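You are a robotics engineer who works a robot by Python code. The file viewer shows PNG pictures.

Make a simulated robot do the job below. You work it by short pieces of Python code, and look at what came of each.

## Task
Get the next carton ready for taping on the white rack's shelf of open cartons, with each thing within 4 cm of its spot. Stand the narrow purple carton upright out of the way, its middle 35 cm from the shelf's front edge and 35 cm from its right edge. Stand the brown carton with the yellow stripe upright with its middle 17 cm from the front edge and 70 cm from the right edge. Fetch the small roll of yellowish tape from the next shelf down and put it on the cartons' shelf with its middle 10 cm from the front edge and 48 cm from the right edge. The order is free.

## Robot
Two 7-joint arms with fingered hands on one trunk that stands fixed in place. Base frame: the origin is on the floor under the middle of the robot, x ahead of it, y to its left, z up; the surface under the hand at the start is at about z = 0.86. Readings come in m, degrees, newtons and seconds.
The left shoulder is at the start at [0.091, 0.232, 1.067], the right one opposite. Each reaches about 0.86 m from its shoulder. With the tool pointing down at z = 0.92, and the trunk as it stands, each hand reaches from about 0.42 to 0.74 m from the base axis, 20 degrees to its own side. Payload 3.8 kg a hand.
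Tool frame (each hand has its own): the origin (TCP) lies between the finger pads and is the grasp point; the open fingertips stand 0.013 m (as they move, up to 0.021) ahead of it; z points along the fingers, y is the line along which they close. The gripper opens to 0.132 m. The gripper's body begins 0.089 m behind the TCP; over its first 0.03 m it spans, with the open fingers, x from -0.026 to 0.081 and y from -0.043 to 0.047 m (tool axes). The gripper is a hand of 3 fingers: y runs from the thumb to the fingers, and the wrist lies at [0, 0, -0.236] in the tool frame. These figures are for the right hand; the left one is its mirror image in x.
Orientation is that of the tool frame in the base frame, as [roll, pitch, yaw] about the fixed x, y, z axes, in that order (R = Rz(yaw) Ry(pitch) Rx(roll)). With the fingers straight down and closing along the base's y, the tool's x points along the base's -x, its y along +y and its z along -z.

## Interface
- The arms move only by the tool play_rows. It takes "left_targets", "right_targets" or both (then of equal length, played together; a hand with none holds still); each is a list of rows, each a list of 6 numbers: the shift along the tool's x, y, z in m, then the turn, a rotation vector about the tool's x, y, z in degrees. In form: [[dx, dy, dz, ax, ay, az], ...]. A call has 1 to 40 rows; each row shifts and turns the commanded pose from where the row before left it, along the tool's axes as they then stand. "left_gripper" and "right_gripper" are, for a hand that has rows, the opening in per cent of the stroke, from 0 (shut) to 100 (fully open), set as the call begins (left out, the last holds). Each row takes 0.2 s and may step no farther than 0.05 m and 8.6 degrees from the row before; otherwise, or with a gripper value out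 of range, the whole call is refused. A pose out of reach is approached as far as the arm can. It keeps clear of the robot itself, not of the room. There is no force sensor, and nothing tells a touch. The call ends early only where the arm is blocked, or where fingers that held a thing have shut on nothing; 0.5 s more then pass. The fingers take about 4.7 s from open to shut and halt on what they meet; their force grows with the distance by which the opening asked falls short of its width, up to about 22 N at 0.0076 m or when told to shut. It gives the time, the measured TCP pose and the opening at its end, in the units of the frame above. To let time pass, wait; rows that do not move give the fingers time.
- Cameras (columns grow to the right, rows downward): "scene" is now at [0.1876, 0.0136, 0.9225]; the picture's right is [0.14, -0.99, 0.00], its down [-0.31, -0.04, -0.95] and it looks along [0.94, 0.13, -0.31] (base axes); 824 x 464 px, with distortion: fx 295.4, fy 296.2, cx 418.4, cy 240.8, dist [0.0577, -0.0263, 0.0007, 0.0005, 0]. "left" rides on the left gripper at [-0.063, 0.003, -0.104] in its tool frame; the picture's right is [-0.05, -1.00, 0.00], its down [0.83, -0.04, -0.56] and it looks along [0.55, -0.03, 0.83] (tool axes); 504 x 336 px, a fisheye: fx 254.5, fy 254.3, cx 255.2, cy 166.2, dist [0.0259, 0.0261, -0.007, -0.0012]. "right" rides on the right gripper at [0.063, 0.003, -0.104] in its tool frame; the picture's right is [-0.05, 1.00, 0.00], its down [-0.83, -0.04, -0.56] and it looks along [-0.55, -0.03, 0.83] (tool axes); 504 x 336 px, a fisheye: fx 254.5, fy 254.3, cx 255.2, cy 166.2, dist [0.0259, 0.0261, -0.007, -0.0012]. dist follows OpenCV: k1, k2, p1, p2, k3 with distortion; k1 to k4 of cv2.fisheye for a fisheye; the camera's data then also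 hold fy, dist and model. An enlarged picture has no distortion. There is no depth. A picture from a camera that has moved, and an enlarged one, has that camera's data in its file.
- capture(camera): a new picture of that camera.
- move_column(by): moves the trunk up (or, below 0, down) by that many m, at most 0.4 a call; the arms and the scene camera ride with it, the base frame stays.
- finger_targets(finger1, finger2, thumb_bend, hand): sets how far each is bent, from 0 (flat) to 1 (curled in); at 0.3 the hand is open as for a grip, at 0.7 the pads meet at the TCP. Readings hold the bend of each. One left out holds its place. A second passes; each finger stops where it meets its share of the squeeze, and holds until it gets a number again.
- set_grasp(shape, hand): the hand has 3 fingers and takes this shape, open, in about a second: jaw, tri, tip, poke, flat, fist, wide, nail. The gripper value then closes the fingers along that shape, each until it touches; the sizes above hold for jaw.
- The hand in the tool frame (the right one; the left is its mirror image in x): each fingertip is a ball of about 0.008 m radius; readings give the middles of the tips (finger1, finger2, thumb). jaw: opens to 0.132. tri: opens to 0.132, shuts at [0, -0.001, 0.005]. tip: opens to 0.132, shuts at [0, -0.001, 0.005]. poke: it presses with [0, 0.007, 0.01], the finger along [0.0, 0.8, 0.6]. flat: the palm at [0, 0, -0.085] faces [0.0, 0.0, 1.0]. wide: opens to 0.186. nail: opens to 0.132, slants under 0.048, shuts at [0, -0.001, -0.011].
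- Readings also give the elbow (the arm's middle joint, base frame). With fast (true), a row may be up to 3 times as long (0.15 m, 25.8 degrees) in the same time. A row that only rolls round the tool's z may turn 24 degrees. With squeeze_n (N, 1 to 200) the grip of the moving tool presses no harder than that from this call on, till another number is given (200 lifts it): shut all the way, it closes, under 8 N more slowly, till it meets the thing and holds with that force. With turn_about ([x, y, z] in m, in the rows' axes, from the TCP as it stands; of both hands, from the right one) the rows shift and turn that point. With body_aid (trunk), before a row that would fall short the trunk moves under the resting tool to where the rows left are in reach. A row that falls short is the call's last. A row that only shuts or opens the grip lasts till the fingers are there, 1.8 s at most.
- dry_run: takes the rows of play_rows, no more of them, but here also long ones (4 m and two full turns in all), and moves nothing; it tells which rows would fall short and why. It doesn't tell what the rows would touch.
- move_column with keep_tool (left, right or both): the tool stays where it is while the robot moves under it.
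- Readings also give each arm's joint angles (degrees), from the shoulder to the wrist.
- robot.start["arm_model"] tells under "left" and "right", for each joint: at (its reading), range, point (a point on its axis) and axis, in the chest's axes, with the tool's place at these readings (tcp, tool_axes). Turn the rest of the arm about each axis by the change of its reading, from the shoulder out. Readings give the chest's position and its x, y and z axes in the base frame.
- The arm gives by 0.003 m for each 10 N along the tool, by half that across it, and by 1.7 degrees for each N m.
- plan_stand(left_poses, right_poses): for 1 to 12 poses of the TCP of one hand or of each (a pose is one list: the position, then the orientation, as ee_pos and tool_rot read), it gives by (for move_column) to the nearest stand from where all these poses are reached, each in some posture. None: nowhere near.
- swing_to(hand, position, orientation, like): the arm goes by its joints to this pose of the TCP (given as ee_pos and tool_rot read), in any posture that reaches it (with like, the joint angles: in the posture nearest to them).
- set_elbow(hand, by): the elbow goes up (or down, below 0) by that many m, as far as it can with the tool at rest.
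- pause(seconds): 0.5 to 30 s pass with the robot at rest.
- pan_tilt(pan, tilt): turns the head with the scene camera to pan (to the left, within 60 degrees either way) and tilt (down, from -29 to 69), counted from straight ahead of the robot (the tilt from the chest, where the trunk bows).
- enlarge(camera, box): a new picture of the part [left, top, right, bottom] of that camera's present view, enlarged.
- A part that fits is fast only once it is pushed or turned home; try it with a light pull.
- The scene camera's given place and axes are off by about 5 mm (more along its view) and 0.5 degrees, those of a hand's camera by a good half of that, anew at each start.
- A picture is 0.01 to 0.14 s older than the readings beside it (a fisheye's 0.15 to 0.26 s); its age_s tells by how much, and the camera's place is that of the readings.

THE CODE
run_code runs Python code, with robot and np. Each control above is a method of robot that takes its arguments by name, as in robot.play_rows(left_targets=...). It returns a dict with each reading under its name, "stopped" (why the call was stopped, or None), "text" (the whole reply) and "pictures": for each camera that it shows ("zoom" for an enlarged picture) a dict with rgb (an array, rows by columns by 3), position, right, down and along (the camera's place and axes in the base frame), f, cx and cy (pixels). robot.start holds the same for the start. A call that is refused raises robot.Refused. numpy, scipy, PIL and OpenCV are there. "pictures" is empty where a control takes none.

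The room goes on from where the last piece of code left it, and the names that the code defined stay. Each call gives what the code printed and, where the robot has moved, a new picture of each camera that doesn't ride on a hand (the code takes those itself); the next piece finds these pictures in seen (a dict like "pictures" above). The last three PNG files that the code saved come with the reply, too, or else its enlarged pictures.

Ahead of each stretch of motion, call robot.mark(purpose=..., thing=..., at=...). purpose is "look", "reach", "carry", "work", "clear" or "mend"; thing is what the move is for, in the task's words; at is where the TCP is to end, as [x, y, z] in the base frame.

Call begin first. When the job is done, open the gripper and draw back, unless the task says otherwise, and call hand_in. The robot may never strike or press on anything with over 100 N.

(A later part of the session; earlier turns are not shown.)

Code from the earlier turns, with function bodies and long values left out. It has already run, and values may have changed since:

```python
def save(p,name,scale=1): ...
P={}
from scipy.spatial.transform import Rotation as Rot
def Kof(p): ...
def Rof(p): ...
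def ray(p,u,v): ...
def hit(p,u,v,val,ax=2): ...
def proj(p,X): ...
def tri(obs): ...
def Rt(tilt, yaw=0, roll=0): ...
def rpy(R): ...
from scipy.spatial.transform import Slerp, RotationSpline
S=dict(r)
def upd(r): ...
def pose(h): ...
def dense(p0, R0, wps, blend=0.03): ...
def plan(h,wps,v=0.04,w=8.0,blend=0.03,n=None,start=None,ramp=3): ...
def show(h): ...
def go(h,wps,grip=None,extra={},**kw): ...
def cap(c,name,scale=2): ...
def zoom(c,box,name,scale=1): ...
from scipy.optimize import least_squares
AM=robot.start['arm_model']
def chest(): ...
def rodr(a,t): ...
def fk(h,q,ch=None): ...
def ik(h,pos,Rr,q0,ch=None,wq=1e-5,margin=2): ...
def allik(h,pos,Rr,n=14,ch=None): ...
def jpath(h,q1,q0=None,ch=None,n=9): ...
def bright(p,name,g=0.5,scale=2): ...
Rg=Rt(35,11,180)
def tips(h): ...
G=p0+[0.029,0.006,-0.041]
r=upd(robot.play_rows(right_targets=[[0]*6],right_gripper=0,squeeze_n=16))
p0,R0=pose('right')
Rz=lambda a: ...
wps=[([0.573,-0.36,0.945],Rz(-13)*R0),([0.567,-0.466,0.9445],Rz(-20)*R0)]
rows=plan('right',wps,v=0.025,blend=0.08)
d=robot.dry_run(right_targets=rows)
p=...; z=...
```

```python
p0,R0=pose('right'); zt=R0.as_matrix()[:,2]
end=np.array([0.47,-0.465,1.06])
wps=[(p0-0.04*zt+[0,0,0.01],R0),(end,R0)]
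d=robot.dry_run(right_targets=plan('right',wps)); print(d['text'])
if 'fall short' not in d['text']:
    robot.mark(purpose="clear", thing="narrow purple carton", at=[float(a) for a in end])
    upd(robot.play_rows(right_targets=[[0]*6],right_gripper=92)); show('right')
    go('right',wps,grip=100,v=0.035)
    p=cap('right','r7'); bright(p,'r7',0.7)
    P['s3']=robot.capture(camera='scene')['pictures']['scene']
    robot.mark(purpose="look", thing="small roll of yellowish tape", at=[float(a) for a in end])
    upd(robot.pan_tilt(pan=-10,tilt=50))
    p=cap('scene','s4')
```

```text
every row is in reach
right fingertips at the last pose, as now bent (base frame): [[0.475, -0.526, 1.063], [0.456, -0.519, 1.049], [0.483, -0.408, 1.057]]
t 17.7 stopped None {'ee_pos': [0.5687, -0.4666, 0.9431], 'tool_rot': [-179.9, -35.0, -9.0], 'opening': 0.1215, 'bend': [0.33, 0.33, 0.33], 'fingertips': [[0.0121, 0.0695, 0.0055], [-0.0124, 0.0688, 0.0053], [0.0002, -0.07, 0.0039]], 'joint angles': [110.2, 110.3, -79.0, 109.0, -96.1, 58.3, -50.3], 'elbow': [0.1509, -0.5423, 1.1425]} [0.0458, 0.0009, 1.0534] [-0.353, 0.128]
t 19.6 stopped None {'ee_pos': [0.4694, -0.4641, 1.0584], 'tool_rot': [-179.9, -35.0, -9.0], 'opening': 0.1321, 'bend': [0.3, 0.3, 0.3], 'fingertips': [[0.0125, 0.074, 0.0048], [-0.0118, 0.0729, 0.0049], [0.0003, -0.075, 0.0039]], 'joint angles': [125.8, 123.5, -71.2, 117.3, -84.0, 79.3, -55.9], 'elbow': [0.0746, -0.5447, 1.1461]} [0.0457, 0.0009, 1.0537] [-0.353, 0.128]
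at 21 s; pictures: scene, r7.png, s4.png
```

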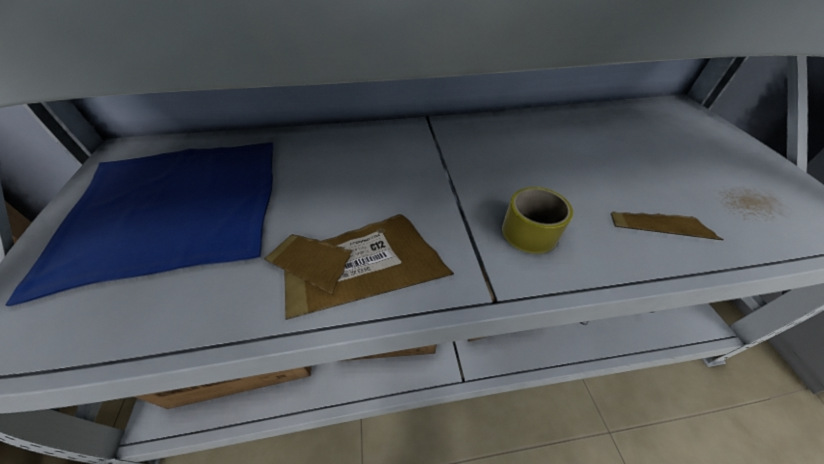

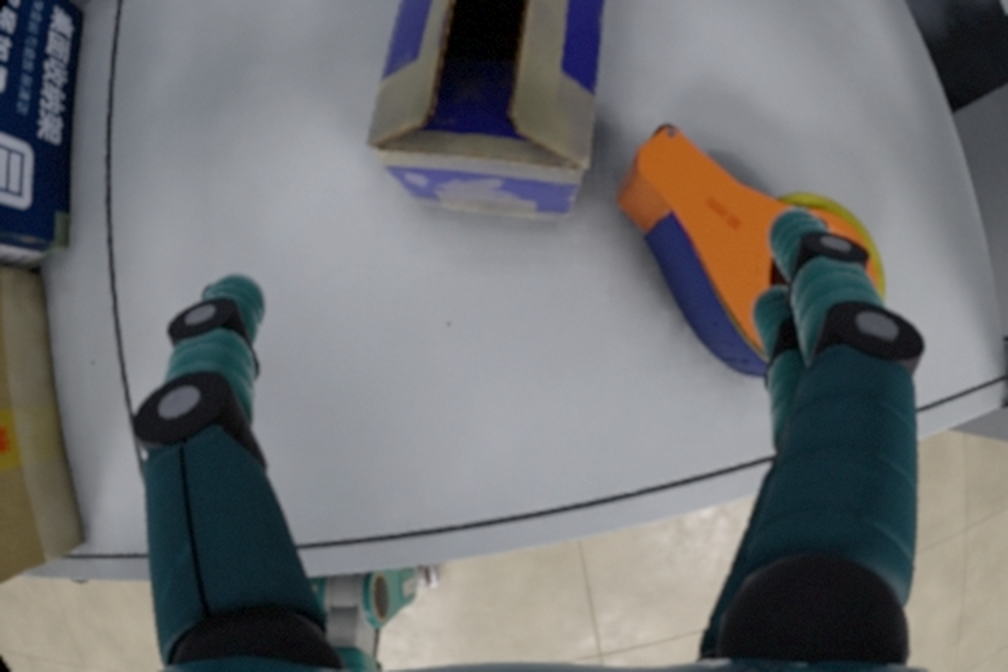

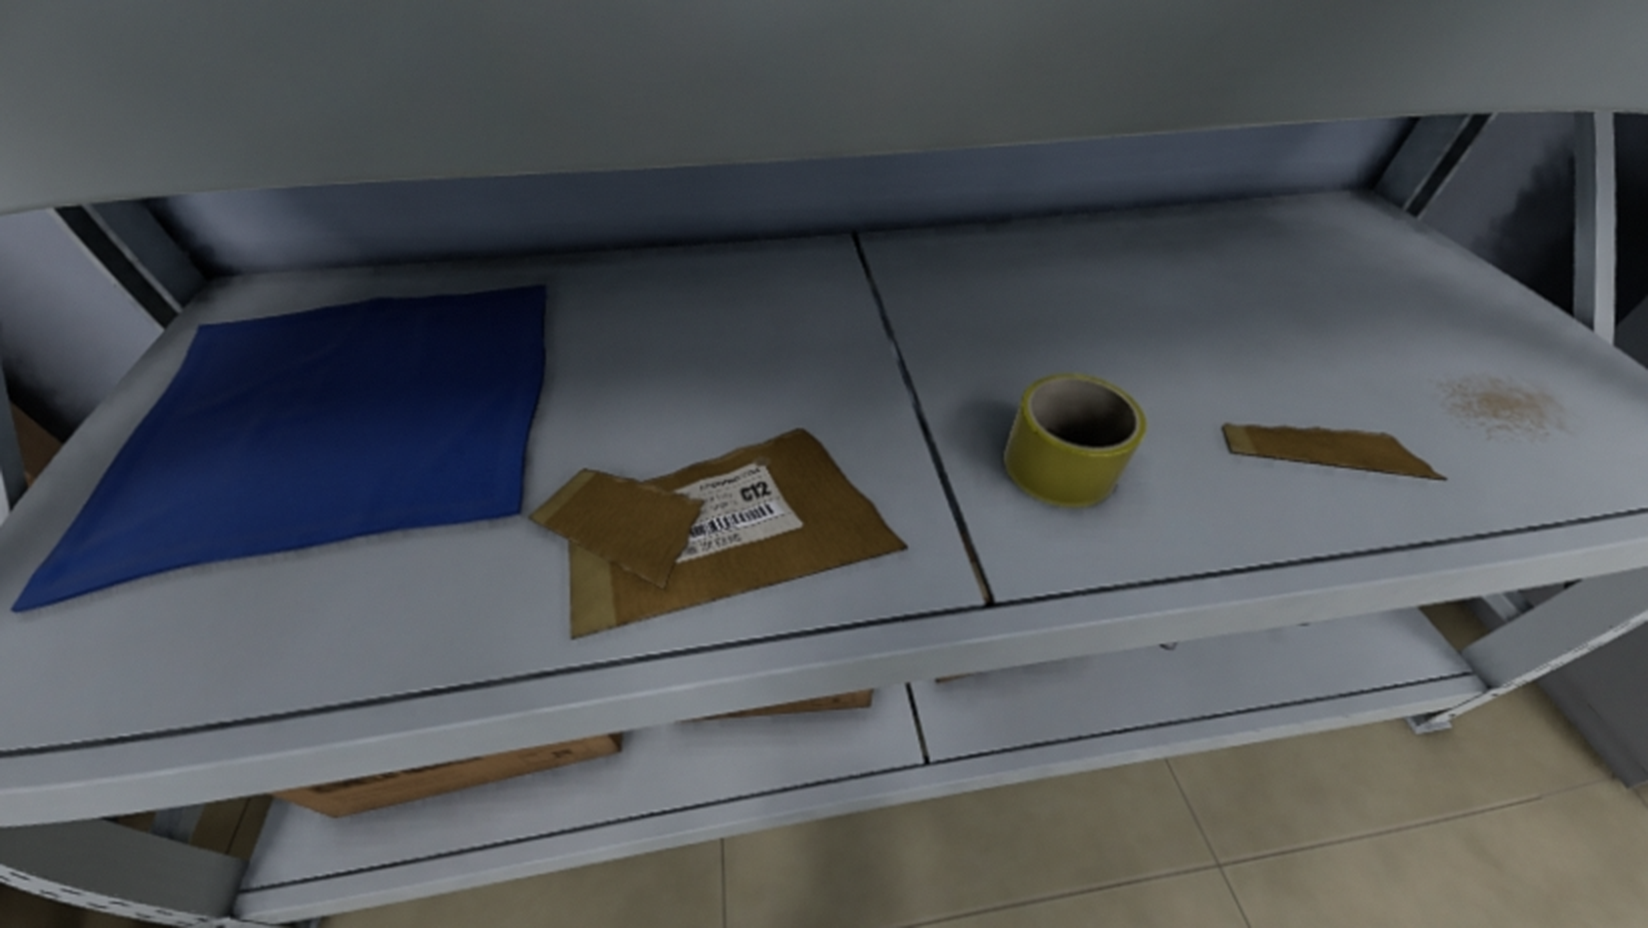

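```python
p=P['r7']
FL=hit(p,369/2,144/2,0.964);FR=hit(p,589/2,167/2,0.964);u=(FL-FR)/np.linalg.norm(FL-FR);n=np.array([u[1],-u[0],0]);print(FL,FR,'centre',(FL+FR)/2+0.136*n)
for uv in [(952,112),(993,260),(905,5),(400,568),(600,535),(750,497),(100,581)]: print(uv,hit(p,uv[0]/2,uv[1]/2,0.861))
p=P['s4'];print({k:v for k,v in p.items() if k!='rgb'})
print('junction',hit(p,990/2,604/2,0.348,0),hit(p,990/2,604/2,-0.1555,1))
print('back seam',hit(p,855/2,233/2,0.88,0),hit(p,855/2,233/2,-0.1555,1))
print('seam',hit(p,5/2,753/2,0.348,0),hit(p,1640/2,512/2,0.348,0))
for z in [0.49,0.50,0.51]:
    print(z,[hit(p,u/2,v/2,z) for u,v in [(990,604),(855,233),(1614,345),(1415,218),(165,328),(25,490)]])
z=zoom('scene',[480,175,600,265],'s4z',1.5)
def circ(p,c,r,z):
    a=np.linspace(0,2*np.pi,200); return proj(p,np.c_[c[0]+r*np.cos(a),c[1]+r*np.sin(a),np.full(200,z)])
def fitroll(obs,z0,x0):
    def f(x):
        out=[]
        for p,top,bot in obs:
            for pts,z in((top,x[3]),(bot,z0)):
                for u,v in pts: out.append(np.linalg.norm(hit(p,u/2,v/2,z)[:2]-x[:2])-x[2])
        return out
    s=least_squares(f,x0); return s.x,np.abs(s.fun).max()
o4=(P['s4'],[(1021,402),(1070,374),(1120,388),(1147,425),(1100,456),(1045,438)],[(1004,462),(1030,496),(1072,508),(1108,497)])
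o1=(P['s1'],[(771,800),(832,752),(892,800),(832,851)],[(775,880),(800,910),(830,918),(865,907),(886,880)])
for z0 in [0.49,0.5]:
    print(fitroll([o4],z0,[.46,-.25,.04,.56]),fitroll([o1],z0,[.46,-.25,.04,.56]))
```

```text
[ 0.5657 -0.4126  0.964 ] [ 0.5321 -0.509   0.964 ] centre [ 0.6773 -0.5055  0.964 ]
(952, 112) [ 0.5808 -0.867   0.861 ]
(993, 260) [ 0.4493 -0.868   0.861 ]
(905, 5) [ 0.6881 -0.8621  0.861 ]
(400, 568) [ 0.3261 -0.3519  0.861 ]
(600, 535) [ 0.3265 -0.4892  0.861 ]
(750, 497) [ 0.3266 -0.596   0.861 ]
(100, 581) [ 0.3253 -0.0602  0.861 ]
{'position': array([ 0.1701, -0.0137,  0.8726]), 'right': array([-0.1727, -0.985 ,  0.    ]), 'down': array([-0.7535,  0.1321, -0.644 ]), 'along': array([ 0.6343, -0.1112, -0.765 ]), 'f': 295.4, 'cx': 418.4, 'cy': 240.8, 'fy': 296.2, 'dist': array([ 0.0577, -0.0263,  0.0007,  0.0005,  0.    ]), 'model': 'radial', 'age_s': 0.021}
junction [ 0.348  -0.1518  0.5059] [ 0.3528 -0.1555  0.496 ]
back seam [ 0.88   -0.1614  0.4983] [ 0.8515 -0.1555  0.5133]
seam [0.348  0.4326 0.5193] [ 0.348  -0.6988  0.487 ]
0.49 [array([ 0.3557, -0.1578,  0.49  ]), array([ 0.8957, -0.1647,  0.49  ]), array([ 0.5304, -0.8832,  0.49  ]), array([ 0.7957, -0.8796,  0.49  ]), array([0.8154, 0.5862, 0.49  ]), array([0.5949, 0.5917, 0.49  ])]
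0.5 [array([ 0.3508, -0.154 ,  0.5   ]), array([ 0.8768, -0.1608,  0.5   ]), array([ 0.521 , -0.8605,  0.5   ]), array([ 0.7793, -0.857 ,  0.5   ]), array([0.7985, 0.5705, 0.5   ]), array([0.5838, 0.5758, 0.5   ])]
0.51 [array([ 0.346 , -0.1502,  0.51  ]), array([ 0.8578, -0.1568,  0.51  ]), array([ 0.5116, -0.8378,  0.51  ]), array([ 0.763 , -0.8343,  0.51  ]), array([0.7817, 0.5548, 0.51  ]), array([0.5727, 0.56  , 0.51  ])]
(array([ 0.4719, -0.2607,  0.046 ,  0.5526]), np.float64(0.0010221647587591795)) (array([ 0.474 , -0.2563,  0.0459,  0.5507]), np.float64(0.0008295118948704813))
(array([ 0.464 , -0.2542,  0.0448,  0.561 ]), np.float64(0.0009954483604533507)) (array([ 0.467 , -0.2517,  0.0448,  0.5593]), np.float64(0.0008103324161989264))
at 21 s; pictures: s4z.png
```

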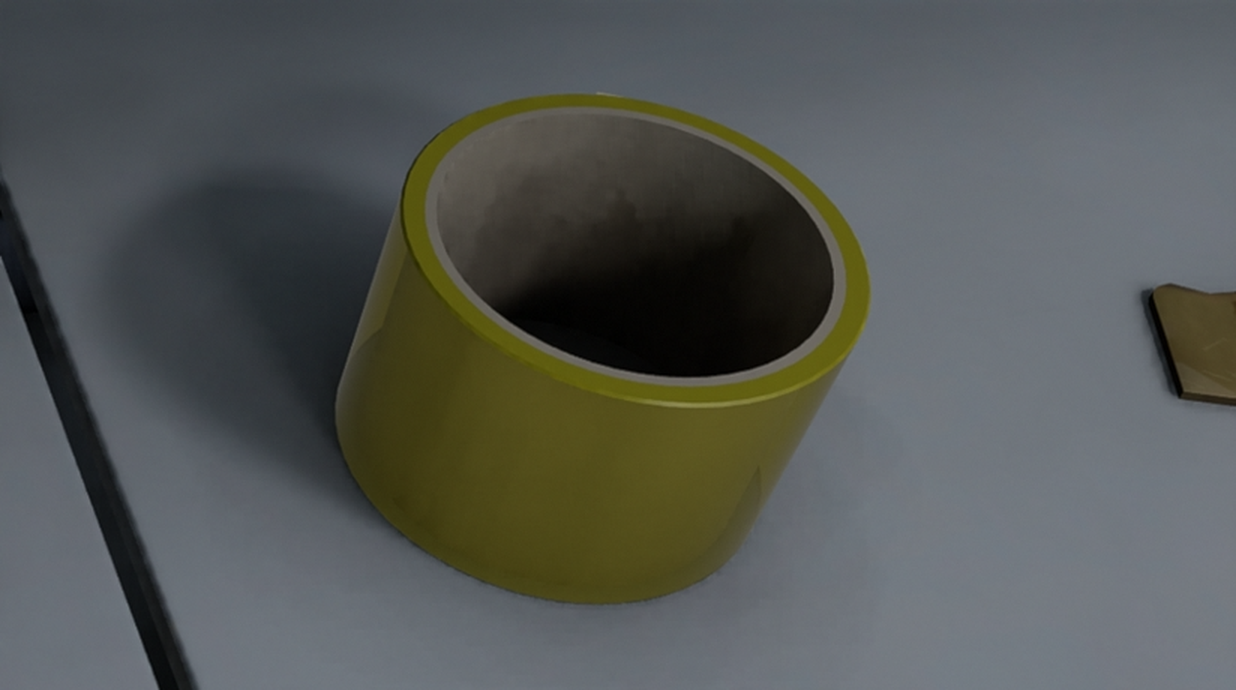

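```python
print('pillar',[hit(P['right0'],u/2,v/2,0) for u,v in[(248,46),(240,7)]],hit(P['s4'],1635/2,787/2,0),hit(P['s4'],1478/2,600/2,0))
def jac(h,q):
    p,R,_=fk(h,q);J=np.zeros((6,7))
    for i in range(7):
        d=np.zeros(7);d[i]=0.01;p2,R2,_=fk(h,q+d);J[:,i]=np.r_[p2-p,Rot.from_matrix(R2@R.T).as_rotvec()]/np.radians(0.01)
    return p,R,J
def boxd(X,lo,hi): return np.linalg.norm(np.maximum(0,np.maximum(np.array(lo)-X,X-np.array(hi))),axis=-1)
BOX={'up':([0.325,-0.92,0.805],[0.9,0.6,0.861]),'low':([0.325,-0.92,0.44],[0.9,0.6,0.50]),'post':([0.315,-0.93,0],[0.40,-0.85,2])}
def clear(h,q,tape=False):
    p,R,pts=fk(h,q); sg=1 if h=='right' else -1
    sp=[(pts[2]+(pts[3]-pts[2])*a,0.055) for a in np.linspace(0,1,5)]+[(pts[3]+(pts[5]-pts[3])*a,0.055) for a in np.linspace(0,1,7)]
    for l,r in [([0,0,-.18],.04),([0,0,-.115],.047),([.063,0,-.104],.025),([-.05,0,-.104],.025),([0,.075,.005],.02),([0,-.075,.005],.012),([0,.06,-.04],.025),([0,-.06,-.04],.015)]:
        sp.append((p+R@(np.array(l)*[sg,1,1]),r))
    if tape: sp.append((p,0.055))
    C=np.array([s[0] for s in sp]);rr=np.array([s[1] for s in sp])
    return {k:round(float((boxd(C,*b)-rr).min()),3) for k,b in BOX.items()}
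def sim(h,rows,q0=None,every=3,tape=False,verbose=True):
    q=np.array(S[h+'_joint angles'] if q0 is None else q0,float); p,R,_=fk(h,q); R=Rot.from_matrix(R); rg=np.array(AM[h]['range'])
    for i,row in enumerate(rows):
        p=p+R.apply(row[:3]);R=R*Rot.from_rotvec(row[3:],degrees=True)
        for it in range(10):
            pp,RR,J=jac(h,q);e=np.r_[p-pp,(R*Rot.from_matrix(RR).inv()).as_rotvec()]
            if np.linalg.norm(e)<1e-4:break
            q=np.clip(q+(0.4 if it<2 else 1)*np.degrees(J.T@np.linalg.solve(J@J.T+1e-5*np.eye(6),e)),rg[:,0],rg[:,1])
        if verbose and(i%every==0 or i==len(rows)-1): print(i,np.round(p,2),np.round(q),'elb',np.round(fk(h,q)[2][3],2),clear(h,q,tape),round(np.linalg.norm(e),3))
    return q
# check of the model on a past move
q=[139.9,57.8,-78.2,72.1,-91.4,88.1,-44.4]
print(sim('right',plan('right',[([0.59,-0.164,1.06],Rt(34,9,180)),(G,Rg),([0.567,-0.466,0.9445],Rt(35,-9,180)),([0.47,-0.465,1.06],Rt(35,-9,180))],start=(np.array([0.68,-0.16,1.11]),Rt(30,0,180))),q,verbose=False),S['right_joint angles'])
wps=[([0.30,-0.50,1.0],Rt(42,25,180)),([0.20,-0.50,0.88],Rt(48,45,180)),([0.20,-0.45,0.68],Rt(52,38,180)),([0.39,-0.28,0.60],Rt(52,20,180))]
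rows=plan('right',wps,v=0.045,blend=0.07);print(len(rows))
q=sim('right',rows,every=2)
print(robot.dry_run(right_targets=rows)['text'])
```

```text
pillar [array([ 0.2849, -1.0976,  0.    ]), array([ 0.1872, -1.1014,  0.    ])] [ 0.186  -1.1001  0.    ] [ 0.4721 -1.1131 -0.    ]
[126.7062 123.3756 -72.0008 117.5696 -84.6167  79.5068 -55.196 ] [125.7, 123.4, -71.2, 117.3, -84.1, 79.3, -55.9]
21
0 [ 0.46 -0.47  1.06] [126. 126. -72. 118. -83.  78. -59.] elb [ 0.06 -0.54  1.15] {'up': 0.172, 'low': 0.533, 'post': 0.294} 0.0
2 [ 0.4  -0.48  1.04] [130. 140. -78. 123. -74.  72. -79.] elb [-0.01 -0.53  1.12] {'up': 0.153, 'low': 0.514, 'post': 0.278} 0.0
4 [ 0.33 -0.49  1.01] [ 139.  147.  -87.  124.  -63.   76. -110.] elb [-0.04 -0.53  1.08] {'up': 0.132, 'low': 0.493, 'post': 0.289} 0.18
6 [ 0.26 -0.5   0.96] [ 136.  147.  -95.  124.  -54.   79. -141.] elb [-0.04 -0.53  1.08] {'up': 0.081, 'low': 0.442, 'post': 0.275} 0.455
8 [ 0.21 -0.5   0.89] [ 112.  147. -111.  120.  -35.   66. -172.] elb [-0.05 -0.51  1.14] {'up': -0.02, 'low': 0.318, 'post': 0.239} 0.401
10 [ 0.2  -0.48  0.8 ] [ 118.  147. -128.  119.  -42.   58. -172.] elb [-0.06 -0.51  1.12] {'up': 0.018, 'low': 0.243, 'post': 0.253} 0.38
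12 [ 0.2  -0.46  0.72] [ 127.  147. -145.  117.  -47.   47. -172.] elb [-0.06 -0.52  1.08] {'up': 0.048, 'low': 0.177, 'post': 0.271} 0.352
14 [ 0.24 -0.41  0.66] [ 138.  147. -147.  123.  -53.   28. -172.] elb [-0.04 -0.53  1.05] {'up': -0.017, 'low': 0.229, 'post': 0.294} 0.264
16 [ 0.31 -0.36  0.64] [ 141.  147. -147.  134.  -64.   -0. -172.] elb [-0.04 -0.53  1.05] {'up': -0.026, 'low': 0.289, 'post': 0.347} 0.613
18 [ 0.36 -0.3   0.61] [  88.   79. -143.  125.  -57.  -64. -131.] elb [ 0.26 -0.51  1.02] {'up': 0.045, 'low': 0.089, 'post': 0.292} 0.0
20 [ 0.39 -0.28  0.6 ] [  88.   73. -139.  124.  -48.  -65. -132.] elb [ 0.29 -0.49  1.  ] {'up': 0.022, 'low': 0.079, 'post': 0.307} 0.0
right hand would fall short: row 4, 5, 6, 7, 8, 9, 10, 11, 12, 13, 14 (row 4: joint 2 at its end (1 is at the shoulder); short by 0.007 m and 1.0 degrees; another posture of the arm reaches the last pose; with body_aid the robot looks for a place from which the rows are in reach)
right fingertips at the last pose, as now bent (base frame): [[0.426, -0.345, 0.609], [0.412, -0.35, 0.59], [0.367, -0.208, 0.6]]
at 21 s; pictures: scene
```

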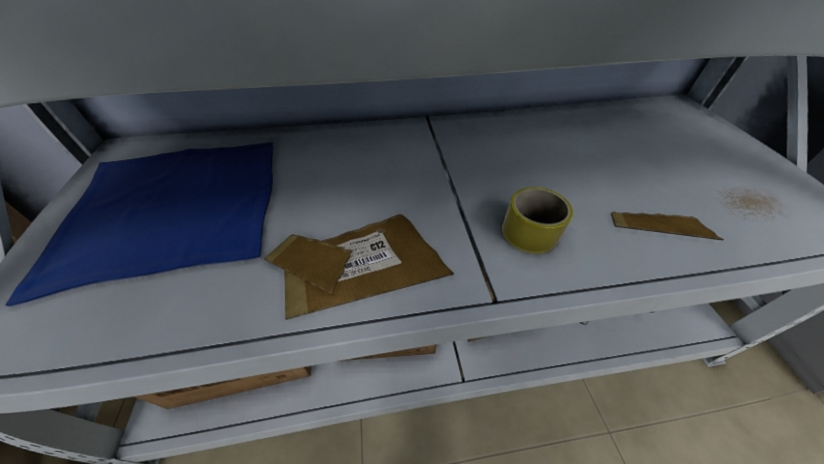

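```python
T=np.array([0.464,-0.254,0.535])
print('grasp');allik('right',T,Rt(52,20,180),n=24)
print('front');allik('right',[0.2,-0.5,0.88],Rt(52,45,180),n=24)
print('front2');allik('right',[0.2,-0.58,0.9],Rt(52,10,180),n=24)
print('place');allik('right',[0.425,-0.38,0.897],Rt(52,35,180),n=24)
```

```text
grasp
[ 10.  20.  -1. 103.  35. -33.  67.] [-0.0016 -0.3486  0.7446]
[  10.   20.   -1.  103. -145.   33. -112.] [-0.001  -0.3514  0.7455]
[  12.   37.  -16.  103. -162.   24.  -78.] [ 0.0274 -0.4248  0.7782]
[  12.   37.  -16.  103. -162.   24.  -78.] [ 0.0274 -0.4249  0.7782]
[ 12.   0.  17. 103.  40. -46.  41.] [ 0.0013 -0.2491  0.7254]
[ 13.  -2.  20. 103.  40. -48.  38.] [ 0.0047 -0.2357  0.7247]
[ 17. -10.  28. 104.  40. -54.  29.] [ 0.0194 -0.1961  0.7252]
[ 17.  48. -29. 104.  -4. -23. 136.] [ 0.0645 -0.4673  0.8096]
[ 18. -13.  32. 104.  39. -56.  26.] [ 0.0273 -0.1803  0.7267]
[ 23.  56. -40. 104. 161.  25. -21.] [ 0.0975 -0.4886  0.834 ]
[ 24. -19.  41. 104.  37. -61.  18.] [ 0.0493 -0.1464  0.7328]
[ 27.  59. -46. 104. -25. -26. 170.] [ 0.1162 -0.4964  0.8469]
[  38.   65.  -63.  105.  -35.  -32. -170.] [ 0.1618 -0.5053  0.8757]
[  69.   67. -107.  105.  137.   48.   39.] [ 0.2623 -0.483   0.9282]
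[  71.   67. -110.  105.  137.   49.   41.] [ 0.2697 -0.4791  0.9315]
[  77.   65. -118.  105.  137.   52.   45.] [ 0.287  -0.4685  0.9388]
[  79.   64. -121.  105.  138.   53.   47.] [ 0.2959 -0.4621  0.9423]
[ 88. -21. 135. 104.  11. -87. -37.] [ 0.2826 -0.0708  0.8494]
[  88.   58. -135.  104.  -41.  -60. -124.] [ 0.3287 -0.4327  0.9538]
front
[-50.  46.  67. 113. 138. -75.   8.] [-0.1794 -0.4651  1.0462]
[ -46.   44.   68.  113.  -45.   78. -169.] [-0.179  -0.4636  1.025 ]
[-38.  42.  71. 113. 129. -84.  17.] [-0.173  -0.4601  0.9825]
[-35. 145. -72. 113.  65. 107.  83.] [ 0.2514 -0.4599  1.1878]
[-29.  39.  74. 113. 124. -91.  22.] [-0.1591 -0.4568  0.9404]
[-25.  38.  76. 113. 122. -95.  25.] [-0.1483 -0.4551  0.9186]
[-14. 142. -81. 113.  58.  96.  89.] [ 0.2095 -0.4638  1.2287]
[ -13.  142.  -82.  113. -123.  -95.  -91.] [ 0.2062 -0.4639  1.2313]
[  -9.   35.   83.  113.  -65.  110. -147.] [-0.0958 -0.4503  0.8535]
[  -7.   35.   84.  113.  -66.  113. -146.] [-0.0854 -0.4497  0.8448]
[ 15. 142. -95. 113.  47.  83.  99.] [ 0.1405 -0.4663  1.264 ]
[  20.  142.  -97.  113. -135.  -81.  -80.] [ 0.1285 -0.4663  1.2675]
[  25.  142.  -99.  113. -138.  -79.  -77.] [ 0.1146 -0.4664  1.2705]
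[  45.  145. -108.  113. -148.  -72.  -68.] [ 0.0573 -0.4654  1.2739]
[  45.  145. -108.  113. -148.  -72.  -68.] [ 0.0573 -0.4654  1.2739]
[  45.  145. -108.  113.   32.   72.  112.] [ 0.057  -0.4654  1.2738]
[  45.  145. -108.  113.   32.   72.  112.] [ 0.057  -0.4654  1.2738]
front2
[-52.  36.  72. 117. 129. -56.  33.] [-0.2143 -0.4222  1.0445]
[ -30.   31.   83.  117.  -69.   77. -133.] [-0.1821 -0.4227  0.9272]
[-16.  30.  90. 117. 103. -92.  51.] [-0.1355 -0.4272  0.8664]
[-12.  30.  92. 117. 102. -96.  52.] [-0.1217 -0.4287  0.854 ]
[  -0.   32.   98.  117.   96. -109.   54.] [-0.0652 -0.4356  0.8185]
[   3.   32.   99.  117.   94. -113.   54.] [-0.048  -0.4378  0.8113]
[   6.  142. -101.  117.   73.   88.  109.] [ 0.1596 -0.4622  1.261 ]
[  22.  145. -108.  117. -113.  -79.  -68.] [ 0.1171 -0.4559  1.2799]
[  24.  145. -109.  117. -114.  -78.  -67.] [ 0.1116 -0.4551  1.2816]
[  24.  145. -109.  117.   66.   78.  113.] [ 0.1113 -0.4551  1.2816]
[  24.  145. -109.  117.   66.   78.  113.] [ 0.1112 -0.4551  1.2816]
[139.  79. 102. 114.  86. 113. 101.] [ 0.2532 -0.4885  1.1801]
[ 142.   79.  101.  114.  -95. -111.  -79.] [ 0.249 -0.488  1.187]
[ 156.   80.   94.  114.  -98. -104.  -78.] [ 0.2266 -0.4856  1.2168]
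[ 168.   80.   88.  114. -101.  -97.  -77.] [ 0.2037 -0.4831  1.2399]
place
[-31.  76.  56. 128. 108. -41.  65.] [-0.0185 -0.5563  1.0442]
[ -29.   75.   56.  128.  -73.   42. -114.] [-0.0184 -0.5561  1.0361]
[ -19.   71.   52.  128.  -78.   50. -111.] [-0.0154 -0.5525  0.9948]
[ -12.   67.   50.  128.  -81.   57. -110.] [-0.0094 -0.547   0.9628]
[  -9.   65.   50.  128.  -83.   60. -109.] [-0.0055 -0.5435  0.948 ]
[  -7.   64.   49.  129.  -83.   61. -109.] [-0.0032 -0.5414  0.9403]
[ -5.  63.  49. 129.  96. -63.  71.] [-0.0005 -0.5389  0.9317]
[   5.   55.   49.  129.  -89.   75. -108.] [ 0.0234 -0.5186  0.8801]
[   9.   52.   49.  129.  -90.   80. -108.] [ 0.0345 -0.5093  0.8628]
[ 21.  43.  52. 130.  84. -95.  71.] [ 0.0793 -0.4723  0.8146]
[  35.   33.   57.  130.   77. -113.   68.] [ 0.1455 -0.4189  0.7803]
[  35.   33.   57.  130.   77. -113.   68.] [ 0.1455 -0.4189  0.7803]
[  54.  141.  -66.  131. -139.  -23.  -36.] [ 0.0646 -0.4815  1.2576]
[  70.  138.  -76.  131. -162.  -19.  -16.] [ 0.0401 -0.5002  1.2304]
[ 74. 138. -79. 131.  11.  19. 170.] [ 0.0345 -0.5044  1.2228]
[ 74. 138. -79. 131.  11.  19. 170.] [ 0.0345 -0.5044  1.2228]
[ 108.  138. -102.  131.  140.  -23.   35.] [-0.0017 -0.5281  1.1549]
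[ 136.  143. -119.  131.  -65.   36. -125.] [-0.0203 -0.5351  1.0804]
[168.  49. 130. 129. -91. -75. -73.] [ 0.2924 -0.3372  1.3008]
at 21 s; pictures: none, as the robot has not moved
```

```python
A=np.array([0.21,-0.57,0.90]);RA=Rt(52,12,180)
qA,e=ik('right',A,RA,np.array([-38,33,78,117,-62,68,-137.]));print(qA,e)
q0=np.array(S['right_joint angles'])
for a in np.linspace(0,1,11):
    q=q0+(qA-q0)*a;p,R,pts=fk('right',q);print(round(a,1),np.round(p,3),np.round(R[:,2],2),'elb',np.round(pts[3],2),clear('right',q))
RT=Rt(55,10,180); zt=RT.as_matrix()[:,2]
pre=T-0.07*zt
wd=[([0.20,-0.50,0.72],Rt(55,12,180)),([0.27,-0.33,0.63],RT),(pre,RT)]
rows=plan('right',wd+[(T,RT)],v=0.045,blend=0.07,start=(A,RA));q=sim('right',rows,qA,every=2)
PL=np.array([0.425,-0.38,0.897]);RP=Rt(55,30,180)
wu=[(T+[-0.01,0,0.05],RT),([0.22,-0.40,0.66],RT),([0.20,-0.55,0.80],Rt(55,15,180)),([0.24,-0.56,0.97],Rt(55,22,180)),([0.42,-0.385,0.98],RP),(PL,RP)]
rows=plan('right',wu,v=0.045,blend=0.06,start=(T,RT));q=sim('right',rows,q,every=2,tape=True)
```

```text
[ -38.2393   33.9226   77.8916  118.3778  -62.7736   68.1395 -137.4111] 3.663067913690125e-08
0.0 [ 0.469 -0.464  1.06 ] [ 0.57 -0.09 -0.82] elb [ 0.07 -0.54  1.15] {'up': 0.175, 'low': 0.536, 'post': 0.298}
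0.1 [ 0.497 -0.399  1.04 ] [ 0.52 -0.01 -0.85] elb [ 0.12 -0.54  1.16] {'up': 0.156, 'low': 0.517, 'post': 0.309}
0.2 [ 0.509 -0.333  1.002] [ 0.45  0.12 -0.89] elb [ 0.17 -0.54  1.14] {'up': 0.119, 'low': 0.48, 'post': 0.29}
0.3 [ 0.504 -0.276  0.962] [ 0.35  0.29 -0.89] elb [ 0.2  -0.54  1.1 ] {'up': 0.075, 'low': 0.436, 'post': 0.279}
0.4 [ 0.49  -0.239  0.93 ] [ 0.26  0.47 -0.84] elb [ 0.21 -0.54  1.04] {'up': 0.034, 'low': 0.395, 'post': 0.275}
0.5 [ 0.474 -0.231  0.908] [ 0.23  0.63 -0.74] elb [ 0.19 -0.54  0.98] {'up': 0.005, 'low': 0.366, 'post': 0.281}
0.6 [ 0.457 -0.256  0.892] [ 0.27  0.74 -0.62] elb [ 0.14 -0.54  0.93] {'up': -0.016, 'low': 0.345, 'post': 0.303}
0.7 [ 0.432 -0.313  0.875] [ 0.4   0.75 -0.52] elb [ 0.06 -0.53  0.89] {'up': -0.02, 'low': 0.327, 'post': 0.298}
0.8 [ 0.387 -0.396  0.862] [ 0.57  0.66 -0.49] elb [-0.03 -0.51  0.89] {'up': -0.023, 'low': 0.316, 'post': 0.25}
0.9 [ 0.311 -0.488  0.864] [ 0.72  0.46 -0.53] elb [-0.12 -0.48  0.91] {'up': -0.02, 'low': 0.326, 'post': 0.252}
1.0 [ 0.21 -0.57  0.9 ] [ 0.77  0.16 -0.62] elb [-0.2  -0.43  0.97] {'up': 0.082, 'low': 0.388, 'post': 0.204}
0 [ 0.21 -0.57  0.89] [ -38.   33.   77.  119.  -64.   68. -138.] elb [-0.2  -0.42  0.97] {'up': 0.08, 'low': 0.379, 'post': 0.208} 0.0
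2 [ 0.21 -0.54  0.83] [ -34.   26.   68.  122.  -69.   65. -143.] elb [-0.2  -0.39  0.93] {'up': 0.079, 'low': 0.324, 'post': 0.23} 0.0
4 [ 0.2  -0.51  0.75] [ -30.   16.   58.  123.  -77.   61. -151.] elb [-0.2  -0.35  0.89] {'up': 0.095, 'low': 0.251, 'post': 0.263} 0.0
6 [ 0.22 -0.45  0.69] [ -27.    7.   47.  126.  -88.   56. -153.] elb [-0.2  -0.3   0.86] {'up': 0.122, 'low': 0.19, 'post': 0.314} 0.0
8 [ 0.25 -0.38  0.66] [ -24.   -1.   35.  131. -104.   51. -151.] elb [-0.18 -0.25  0.83] {'up': 0.104, 'low': 0.145, 'post': 0.379} 0.0
10 [ 0.3  -0.32  0.62] [ -17.   -9.   26.  130. -121.   49. -148.] elb [-0.15 -0.2   0.8 ] {'up': 0.08, 'low': 0.099, 'post': 0.436} 0.0
12 [ 0.37 -0.28  0.59] [  -5.  -13.   22.  123. -136.   48. -144.] elb [-0.09 -0.18  0.76] {'up': 0.078, 'low': 0.068, 'post': 0.473} 0.0
14 [ 0.44 -0.26  0.55] [   8.  -13.   23.  111. -144.   44. -143.] elb [-0.03 -0.18  0.74] {'up': 0.084, 'low': 0.032, 'post': 0.501} 0.0
16 [ 0.46 -0.25  0.54] [  13.  -12.   24.  104. -145.   41. -143.] elb [ 0.   -0.18  0.73] {'up': 0.089, 'low': 0.012, 'post': 0.508} 0.0
0 [ 0.46 -0.25  0.55] [  13.  -13.   24.  107. -146.   43. -142.] elb [-0.   -0.18  0.73] {'up': 0.08, 'low': -0.01, 'post': 0.508} 0.0
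2 [ 0.43 -0.27  0.59] [   6.  -14.   24.  119. -145.   50. -139.] elb [-0.03 -0.18  0.74] {'up': 0.064, 'low': 0.036, 'post': 0.487} 0.0
4 [ 0.35 -0.32  0.62] [  -6.  -10.   27.  127. -131.   53. -142.] elb [-0.1  -0.2   0.76] {'up': 0.054, 'low': 0.062, 'post': 0.441} 0.0
6 [ 0.28 -0.36  0.64] [ -18.   -5.   33.  131. -114.   53. -148.] elb [-0.15 -0.23  0.8 ] {'up': 0.081, 'low': 0.092, 'post': 0.396} 0.0
8 [ 0.22 -0.41  0.68] [ -26.    0.   42.  130.  -95.   55. -154.] elb [-0.19 -0.26  0.84] {'up': 0.11, 'low': 0.148, 'post': 0.35} 0.0
10 [ 0.21 -0.48  0.73] [ -28.   11.   54.  126.  -82.   61. -152.] elb [-0.2  -0.32  0.87] {'up': 0.081, 'low': 0.206, 'post': 0.291} 0.0
12 [ 0.2  -0.54  0.8 ] [ -30.   23.   65.  119.  -70.   67. -150.] elb [-0.2  -0.38  0.9 ] {'up': 0.066, 'low': 0.268, 'post': 0.237} 0.0
14 [ 0.22 -0.55  0.88] [ -33.   33.   75.  117.  -62.   72. -144.] elb [-0.19 -0.43  0.94] {'up': 0.053, 'low': 0.343, 'post': 0.215} 0.0
16 [ 0.25 -0.54  0.96] [ -36.   44.   83.  116.  -55.   73. -136.] elb [-0.16 -0.47  0.99] {'up': 0.068, 'low': 0.412, 'post': 0.219} 0.0
18 [ 0.32 -0.49  0.97] [ -36.   53.   81.  124.  -58.   64. -125.] elb [-0.13 -0.5   1.01] {'up': 0.059, 'low': 0.419, 'post': 0.271} 0.0
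20 [ 0.38 -0.42  0.98] [ -36.   65.   77.  129.  -65.   53. -113.] elb [-0.08 -0.54  1.04] {'up': 0.062, 'low': 0.423, 'post': 0.296} 0.0
22 [ 0.42 -0.38  0.93] [ -36.   74.   65.  131.  -75.   38. -106.] elb [-0.03 -0.55  1.06] {'up': 0.016, 'low': 0.377, 'post': 0.32} 0.0
24 [ 0.43 -0.38  0.9 ] [ -36.   75.   57.  131.  -78.   32. -108.] elb [-0.03 -0.55  1.05] {'up': -0.019, 'low': 0.342, 'post': 0.321} 0.0
at 21 s; pictures: none, as the robot has not moved
```

```python
BOX.update({'purple':([0.53,-0.60,0.86],[0.83,-0.41,1.0]),'disp':([0.39,-0.70,0.86],[0.57,-0.54,0.925]),'brown':([0.36,-0.11,0.86],[0.87,0.4,1.05])})
q0=np.array(S['right_joint angles']);res=[]
for A in [[0.22,-0.57,1.0],[0.22,-0.57,1.06],[0.22,-0.66,1.02],[0.30,-0.6,1.04],[0.26,-0.62,1.04]]:
  for tl,yw in [(52,12),(45,-10),(55,-15),(35,0),(65,0)]:
    for q1 in [-55,-35,-15]:
      qA,e=ik('right',np.array(A),Rt(tl,yw,180),np.array([q1,42,88,115,-62,68,-120.]))
      if e>0.002: continue
      qs=[q0+(qA-q0)*a for a in np.linspace(0,1,15)];X=np.array([fk('right',q)[0] for q in qs])
      cl=min(min(clear('right',q).values()) for q in qs)
      u=X[-1]-X[0];t=np.clip((X-X[0])@u/(u@u),0,1);dev=np.linalg.norm(X-X[0]-t[:,None]*u,axis=1).max()
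      res.append((round(dev,3),cl,round(X[:,2].min(),3),A,tl,yw,np.round(qA)))
res.sort(key=lambda a:a[0])
for a in res[:25]:print(a)
print('here');allik('right',*pose('right'),n=30)
```

```text
(np.float64(0.134), -0.02, np.float64(0.971), [0.3, -0.6, 1.04], 35, 0, array([-41.,  68.,  99., 107., -74.,  88., -97.]))
(np.float64(0.142), -0.02, np.float64(0.957), [0.26, -0.62, 1.04], 35, 0, array([ -43.,   63.,  102.,  105.,  -72.,   89., -104.]))
(np.float64(0.144), -0.02, np.float64(0.932), [0.22, -0.66, 1.02], 35, 0, array([ -44.,   58.,   99.,   99.,  -71.,   89., -115.]))
(np.float64(0.151), -0.02, np.float64(0.958), [0.22, -0.66, 1.02], 52, 12, array([ -32.,   54.,   96.,   93.,  -63.,   89., -132.]))
(np.float64(0.158), -0.02, np.float64(0.943), [0.3, -0.6, 1.04], 35, 0, array([ -53.,   66.,  102.,  107.,  -68.,   78., -100.]))
(np.float64(0.162), -0.02, np.float64(0.98), [0.26, -0.62, 1.04], 52, 12, array([ -32.,   56.,   97.,  101.,  -64.,   85., -122.]))
(np.float64(0.164), -0.02, np.float64(0.939), [0.22, -0.66, 1.02], 52, 12, array([ -39.,   53.,   94.,   93.,  -57.,   84., -136.]))
(np.float64(0.164), -0.02, np.float64(0.987), [0.3, -0.6, 1.04], 52, 12, array([ -30.,   59.,   94.,  105.,  -66.,   81., -116.]))
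(np.float64(0.166), -0.02, np.float64(0.93), [0.26, -0.62, 1.04], 35, 0, array([ -54.,   61.,  102.,  105.,  -65.,   80., -107.]))
(np.float64(0.167), -0.009, np.float64(0.974), [0.3, -0.6, 1.04], 45, -10, array([-37.,  60.,  98., 117., -82.,  78., -86.]))
(np.float64(0.168), -0.021, np.float64(0.906), [0.22, -0.66, 1.02], 35, 0, array([ -53.,   57.,   98.,   99.,  -65.,   82., -117.]))
(np.float64(0.174), -0.003, np.float64(0.96), [0.22, -0.57, 1.06], 35, 0, array([ -49.,   55.,  110.,  115.,  -65.,   90., -100.]))
(np.float64(0.175), -0.014, np.float64(0.958), [0.26, -0.62, 1.04], 52, 12, array([ -40.,   55.,   95.,  101.,  -58.,   79., -126.]))
(np.float64(0.176), -0.007, np.float64(0.961), [0.26, -0.62, 1.04], 45, -10, array([-40.,  55., 100., 115., -77.,  79., -93.]))
(np.float64(0.178), -0.025, np.float64(0.92), [0.22, -0.66, 1.02], 52, 12, array([ -45.,   53.,   92.,   93.,  -52.,   79., -139.]))
(np.float64(0.178), -0.02, np.float64(0.965), [0.3, -0.6, 1.04], 52, 12, array([ -39.,   59.,   93.,  105.,  -60.,   74., -120.]))
(np.float64(0.179), -0.02, np.float64(0.936), [0.22, -0.66, 1.02], 45, -10, array([ -40.,   50.,   98.,  108.,  -75.,   79., -105.]))
(np.float64(0.179), -0.02, np.float64(0.921), [0.3, -0.6, 1.04], 35, 0, array([ -64.,   64.,  103.,  107.,  -62.,   71., -104.]))
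(np.float64(0.188), -0.011, np.float64(0.944), [0.3, -0.6, 1.04], 45, -10, array([-50.,  59.,  99., 118., -76.,  68., -88.]))
(np.float64(0.188), -0.02, np.float64(0.907), [0.26, -0.62, 1.04], 35, 0, array([ -64.,   59.,  102.,  105.,  -59.,   73., -111.]))
(np.float64(0.189), -0.01, np.float64(0.938), [0.26, -0.62, 1.04], 52, 12, array([ -47.,   55.,   94.,  101.,  -52.,   73., -130.]))
(np.float64(0.19), 0.015, np.float64(0.988), [0.22, -0.57, 1.06], 52, 12, array([ -35.,   49.,  104.,  111.,  -58.,   87., -117.]))
(np.float64(0.19), -0.02, np.float64(0.884), [0.22, -0.66, 1.02], 35, 0, array([ -61.,   56.,   97.,   99.,  -59.,   76., -121.]))
(np.float64(0.192), -0.011, np.float64(0.945), [0.3, -0.6, 1.04], 52, 12, array([ -48.,   59.,   93.,  105.,  -54.,   67., -124.]))
(np.float64(0.192), -0.012, np.float64(0.989), [0.3, -0.6, 1.04], 55, -15, array([-30.,  53.,  96., 125., -90.,  73., -80.]))
here
[-53.  98. 107. 111. -87.  79. -55.] [ 0.0764 -0.5499  1.1483]
[-30.  99.  88. 111.  91. -85. 126.] [ 0.0881 -0.5545  1.1263]
[-23.  99.  82. 111. -89.  86. -54.] [ 0.0923 -0.5556  1.1197]
[-20.  99.  80. 111.  91. -87. 126.] [ 0.094  -0.5561  1.1167]
[-15.  99.  76. 111.  90. -88. 126.] [ 0.097  -0.5568  1.1121]
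[-12.  98.  73. 111.  90. -89. 126.] [ 0.0987 -0.5571  1.1094]
[ -1.  97.  65. 112. -91.  91. -54.] [ 0.1067 -0.5583  1.098 ]
[  45.   83.   36.  114. -103.  113.  -57.] [ 0.1788 -0.5474  1.0196]
[ 62. 145. -34. 115. -57.  48. -68.] [ 0.0383 -0.46    1.2765]
[ 62. 145. -34. 115. -57.  48. -68.] [ 0.0383 -0.46    1.2765]
[ 62. 145. -34. 115. 123. -48. 112.] [ 0.0382 -0.46    1.2765]
[ 62. 145. -34. 115. 123. -48. 112.] [ 0.0382 -0.46    1.2765]
[ 65. 143. -34. 115. 120. -50. 114.] [ 0.0383 -0.4698  1.2668]
[ 84. 132. -41. 116. -72.  64. -59.] [ 0.0479 -0.5135  1.2122]
[ 99. 127. -51. 117. -78.  71. -57.] [ 0.0584 -0.5305  1.1823]
[ 133.   13.   77.  118.  -77. -112.    3.] [ 0.4013 -0.1728  1.1421]
[135. 123. -79. 118. -86.  81. -55.] [ 0.0792 -0.5471  1.1388]
[145. 123. -88. 118.  92. -83. 125.] [ 0.0843 -0.5492  1.1294]
[145. 123. -88. 118. -88.  83. -55.] [ 0.0845 -0.5492  1.1293]
[158.  12.  99. 118. -92. -83.   0.] [ 0.3352 -0.1444  1.2641]
at 21 s; pictures: none, as the robot has not moved
```

```python
def seg(qa,qb,n=9): return [fk('right',qa+(qb-qa)*a) for a in np.linspace(0,1,n)]
pS,RS,_=fk('right',q0)
rg=np.array(AM['right']['range']);lo,hi=rg[:,0]+5,rg[:,1]-5
Aw=np.array([0.23,-0.58,1.03]);RAw=Rt(48,10,180)
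def cost2(x):
    qm,qe=x[:7],x[7:]
    F=seg(q0,qm,7)+seg(qm,qe,7)[1:]; n=len(F); out=[]
    sl=Slerp([0,1],Rot.concatenate([Rot.from_matrix(RS),RAw]))
    for i,(p,R,_) in enumerate(F):
        a=i/(n-1); w=4 if i==n-1 else 1
        out+=list(w*(p-(pS+(Aw-pS)*a)))+list(w*0.08*(sl(a).inv()*Rot.from_matrix(R)).as_rotvec())
    out.append(0.003*(qe[0]+38))
    return out
qe0=np.array([-38,48,98,112,-58,82,-120.])
s=least_squares(cost2,np.r_[(q0+qe0)/2,qe0],bounds=(np.r_[lo,lo],np.r_[hi,hi]),max_nfev=40)
qm,qe=s.x[:7],s.x[7:];print(np.round(qm),np.round(qe))
def rep(qa,qb,n=7):
    for a in np.linspace(0,1,n):
        q=qa+(qb-qa)*a;p,R,pts=fk('right',q);c=clear('right',q);k=min(c,key=c.get);print(round(a,1),np.round(p,3),np.round(R[:,2],2),'elb',np.round(pts[3],2),'wr',np.round(pts[5],2),k,c[k])
rep(q0,qm);rep(qm,qe)
def cost1(qe):
    F=seg(q0,qe,13);X=np.array([f[0] for f in F]);u=X[-1]-X[0];t=np.clip((X-X[0])@u/(u@u),0,1)
    out=list((X-X[0]-t[:,None]*u).ravel())+list(3*np.maximum(0,1.04-X[:,2]))
    out+=list([3,1.5,1]*(X[-1]-Aw))+list(0.2*(RAw.inv()*Rot.from_matrix(F[-1][1])).as_rotvec());out.append(0.003*(qe[0]+25))
    return out
s=least_squares(cost1,qe0,bounds=(lo,hi),max_nfev=40);q1e=s.x;print(np.round(q1e));rep(q0,q1e,11)
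```

```text
[-45.  98. 103.  92. -73. 110. -77.] [ -40.   47.   99.  114.  -60.   80. -119.]
0.0 [ 0.469 -0.464  1.06 ] [ 0.57 -0.09 -0.82] elb [ 0.07 -0.54  1.15] wr [ 0.34 -0.44  1.25] purple 0.063
0.2 [ 0.476 -0.457  1.07 ] [ 0.49 -0.15 -0.86] elb [ 0.1  -0.54  1.17] wr [ 0.36 -0.42  1.27] purple 0.065
0.3 [ 0.481 -0.441  1.061] [ 0.42 -0.14 -0.9 ] elb [ 0.13 -0.53  1.17] wr [ 0.38 -0.41  1.27] purple 0.063
0.5 [ 0.474 -0.436  1.042] [ 0.33 -0.08 -0.94] elb [ 0.14 -0.54  1.16] wr [ 0.4  -0.42  1.26] purple 0.047
0.7 [ 0.451 -0.454  1.027] [ 0.24 -0.01 -0.97] elb [ 0.14 -0.54  1.13] wr [ 0.39 -0.45  1.26] purple 0.056
0.8 [ 0.413 -0.491  1.028] [ 0.18  0.05 -0.98] elb [ 0.11 -0.55  1.12] wr [ 0.37 -0.5   1.26] disp 0.075
1.0 [ 0.365 -0.533  1.054] [ 0.14  0.06 -0.99] elb [ 0.07 -0.55  1.14] wr [ 0.33 -0.55  1.29] disp 0.102
0.0 [ 0.365 -0.533  1.054] [ 0.14  0.06 -0.99] elb [ 0.07 -0.55  1.14] wr [ 0.33 -0.55  1.29] disp 0.102
0.2 [ 0.343 -0.549  1.05 ] [ 0.25  0.1  -0.96] elb [ 0.03 -0.56  1.12] wr [ 0.28 -0.57  1.28] disp 0.102
0.3 [ 0.32  -0.561  1.046] [ 0.36  0.13 -0.93] elb [-0.02 -0.55  1.11] wr [ 0.24 -0.59  1.26] disp 0.105
0.5 [ 0.297 -0.57   1.042] [ 0.46  0.15 -0.87] elb [-0.06 -0.54  1.09] wr [ 0.19 -0.61  1.25] disp 0.113
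0.7 [ 0.274 -0.575  1.038] [ 0.57  0.16 -0.81] elb [-0.1  -0.53  1.07] wr [ 0.14 -0.61  1.23] disp 0.125
0.8 [ 0.251 -0.578  1.034] [ 0.66  0.15 -0.73] elb [-0.13 -0.51  1.04] wr [ 0.09 -0.61  1.21] disp 0.139
1.0 [ 0.23  -0.578  1.03 ] [ 0.75  0.12 -0.65] elb [-0.16 -0.48  1.02] wr [ 0.05 -0.61  1.18] disp 0.156
[ -33.   74.  108.   79.  -63.  110. -120.]
0.0 [ 0.469 -0.464  1.06 ] [ 0.57 -0.09 -0.82] elb [ 0.07 -0.54  1.15] wr [ 0.34 -0.44  1.25] purple 0.063
0.1 [ 0.484 -0.447  1.076] [ 0.54 -0.09 -0.84] elb [ 0.1  -0.54  1.16] wr [ 0.36 -0.42  1.27] purple 0.071
0.2 [ 0.496 -0.425  1.08 ] [ 0.51 -0.05 -0.86] elb [ 0.13 -0.54  1.16] wr [ 0.38 -0.41  1.28] purple 0.068
0.3 [ 0.504 -0.407  1.074] [ 0.47  0.03 -0.88] elb [ 0.15 -0.54  1.15] wr [ 0.39 -0.41  1.28] purple 0.057
0.4 [ 0.503 -0.401  1.064] [ 0.43  0.13 -0.89] elb [ 0.17 -0.54  1.13] wr [ 0.4  -0.43  1.27] purple 0.042
0.5 [ 0.494 -0.412  1.053] [ 0.4   0.24 -0.88] elb [ 0.16 -0.55  1.1 ] wr [ 0.4  -0.47  1.26] purple 0.024
0.6 [ 0.474 -0.442  1.044] [ 0.39  0.34 -0.86] elb [ 0.14 -0.56  1.07] wr [ 0.38 -0.52  1.25] purple 0.015
0.7 [ 0.44  -0.488  1.039] [ 0.41  0.41 -0.81] elb [ 0.11 -0.56  1.04] wr [ 0.34 -0.59  1.23] purple 0.038
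0.8 [ 0.39  -0.543  1.043] [ 0.46  0.43 -0.77] elb [ 0.06 -0.57  1.04] wr [ 0.28 -0.64  1.23] disp 0.076
0.9 [ 0.323 -0.595  1.063] [ 0.54  0.39 -0.75] elb [ 0.01 -0.56  1.04] wr [ 0.2  -0.69  1.24] disp 0.104
1.0 [ 0.246 -0.632  1.105] [ 0.61  0.3  -0.74] elb [-0.04 -0.55  1.07] wr [ 0.1  -0.7   1.28] post 0.135
at 21 s; pictures: none, as the robot has not moved
```

```python
M=np.array([0.34,-0.55,1.08]);RM=Rt(17,15,180)
qm,e=ik('right',M,RM,np.array([-48,92,105,92,-73,110,-85.]));print(qm,e);rep(q0,qm,9)
RT=Rt(55,22,180); zt=RT.as_matrix()[:,2]; pre=T-0.08*zt
wd=[([0.22,-0.59,1.0],Rt(42,15,180)),([0.20,-0.52,0.72],Rt(55,22,180)),([0.28,-0.35,0.63],RT),(pre,RT)]
rows=plan('right',wd+[(T,RT)],v=0.045,blend=0.07,start=(M,RM));q=sim('right',rows,qm,every=2)
```

```text
[-43.897   90.3215 107.0287  93.8161 -71.7765 108.5753 -99.5871] 4.0275948599724225e-07
0.0 [ 0.469 -0.464  1.06 ] [ 0.57 -0.09 -0.82] elb [ 0.07 -0.54  1.15] wr [ 0.34 -0.44  1.25] purple 0.063
0.1 [ 0.478 -0.452  1.072] [ 0.52 -0.13 -0.84] elb [ 0.1  -0.54  1.17] wr [ 0.35 -0.42  1.27] purple 0.069
0.2 [ 0.485 -0.433  1.069] [ 0.48 -0.12 -0.87] elb [ 0.12 -0.53  1.17] wr [ 0.37 -0.4   1.27] purple 0.066
0.4 [ 0.486 -0.419  1.057] [ 0.42 -0.07 -0.9 ] elb [ 0.14 -0.54  1.16] wr [ 0.39 -0.4   1.27] purple 0.05
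0.5 [ 0.478 -0.419  1.043] [ 0.37 -0.   -0.93] elb [ 0.15 -0.54  1.14] wr [ 0.39 -0.42  1.26] purple 0.035
0.6 [ 0.459 -0.437  1.033] [ 0.32  0.07 -0.94] elb [ 0.14 -0.55  1.12] wr [ 0.38 -0.45  1.26] purple 0.035
0.8 [ 0.429 -0.471  1.032] [ 0.29  0.12 -0.95] elb [ 0.11 -0.56  1.1 ] wr [ 0.36 -0.5   1.26] purple 0.06
0.9 [ 0.388 -0.513  1.047] [ 0.28  0.12 -0.95] elb [ 0.07 -0.56  1.11] wr [ 0.32 -0.54  1.27] disp 0.094
1.0 [ 0.34 -0.55  1.08] [ 0.28  0.08 -0.96] elb [ 0.03 -0.56  1.13] wr [ 0.27 -0.57  1.31] disp 0.133
0 [ 0.33 -0.55  1.07] [ -43.   87.  106.   96.  -71.  107. -100.] elb [ 0.02 -0.56  1.12] {'up': 0.189, 'low': 0.55, 'post': 0.205, 'purple': 0.172, 'disp': 0.129, 'brown': 0.34} 0.0
2 [ 0.28 -0.57  1.04] [ -37.   70.  100.  105.  -69.   99. -108.] elb [-0.06 -0.54  1.06] {'up': 0.156, 'low': 0.516, 'post': 0.189, 'purple': 0.215, 'disp': 0.121, 'brown': 0.355} 0.0
4 [ 0.22 -0.58  0.98] [ -27.   49.   94.  112.  -69.   94. -121.] elb [-0.13 -0.5   0.97] {'up': 0.115, 'low': 0.458, 'post': 0.189, 'purple': 0.267, 'disp': 0.129, 'brown': 0.361} 0.0
6 [ 0.21 -0.56  0.89] [ -21.   35.   84.  117.  -74.   91. -132.] elb [-0.14 -0.45  0.9 ] {'up': 0.07, 'low': 0.377, 'post': 0.21, 'purple': 0.273, 'disp': 0.131, 'brown': 0.355} 0.0
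8 [ 0.21 -0.54  0.81] [ -15.   23.   76.  117.  -79.   89. -145.] elb [-0.14 -0.39  0.84] {'up': 0.07, 'low': 0.296, 'post': 0.232, 'purple': 0.28, 'disp': 0.145, 'brown': 0.347} 0.0
10 [ 0.21 -0.51  0.73] [ -11.   12.   69.  115.  -85.   86. -158.] elb [-0.13 -0.34  0.8 ] {'up': 0.098, 'low': 0.219, 'post': 0.264, 'purple': 0.301, 'disp': 0.183, 'brown': 0.337} 0.0
12 [ 0.24 -0.44  0.68] [  -8.    2.   60.  121.  -95.   82. -160.] elb [-0.12 -0.28  0.78] {'up': 0.109, 'low': 0.164, 'post': 0.324, 'purple': 0.3, 'disp': 0.2, 'brown': 0.327} 0.0
14 [ 0.27 -0.37  0.64] [  -5.   -8.   51.  125. -107.   77. -162.] elb [-0.1  -0.22  0.77] {'up': 0.085, 'low': 0.119, 'post': 0.388, 'purple': 0.295, 'disp': 0.22, 'brown': 0.3} 0.0
16 [ 0.34 -0.32  0.61] [   2.  -14.   43.  123. -120.   72. -161.] elb [-0.06 -0.19  0.75] {'up': 0.068, 'low': 0.085, 'post': 0.431, 'purple': 0.263, 'disp': 0.242, 'brown': 0.251} 0.0
18 [ 0.41 -0.28  0.57] [  12.  -15.   38.  115. -131.   66. -161.] elb [-0.01 -0.17  0.74] {'up': 0.082, 'low': 0.051, 'post': 0.451, 'purple': 0.243, 'disp': 0.236, 'brown': 0.231} 0.0
20 [ 0.46 -0.26  0.54] [  19.  -15.   37.  104. -135.   59. -162.] elb [ 0.03 -0.17  0.73] {'up': 0.082, 'low': 0.018, 'post': 0.467, 'purple': 0.25, 'disp': 0.246, 'brown': 0.233} 0.0
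21 [ 0.46 -0.25  0.53] [  20.  -14.   37.  102. -135.   58. -163.] elb [ 0.04 -0.17  0.73] {'up': 0.085, 'low': 0.012, 'post': 0.469, 'purple': 0.253, 'disp': 0.249, 'brown': 0.23} 0.0
at 21 s; pictures: none, as the robot has not moved
```

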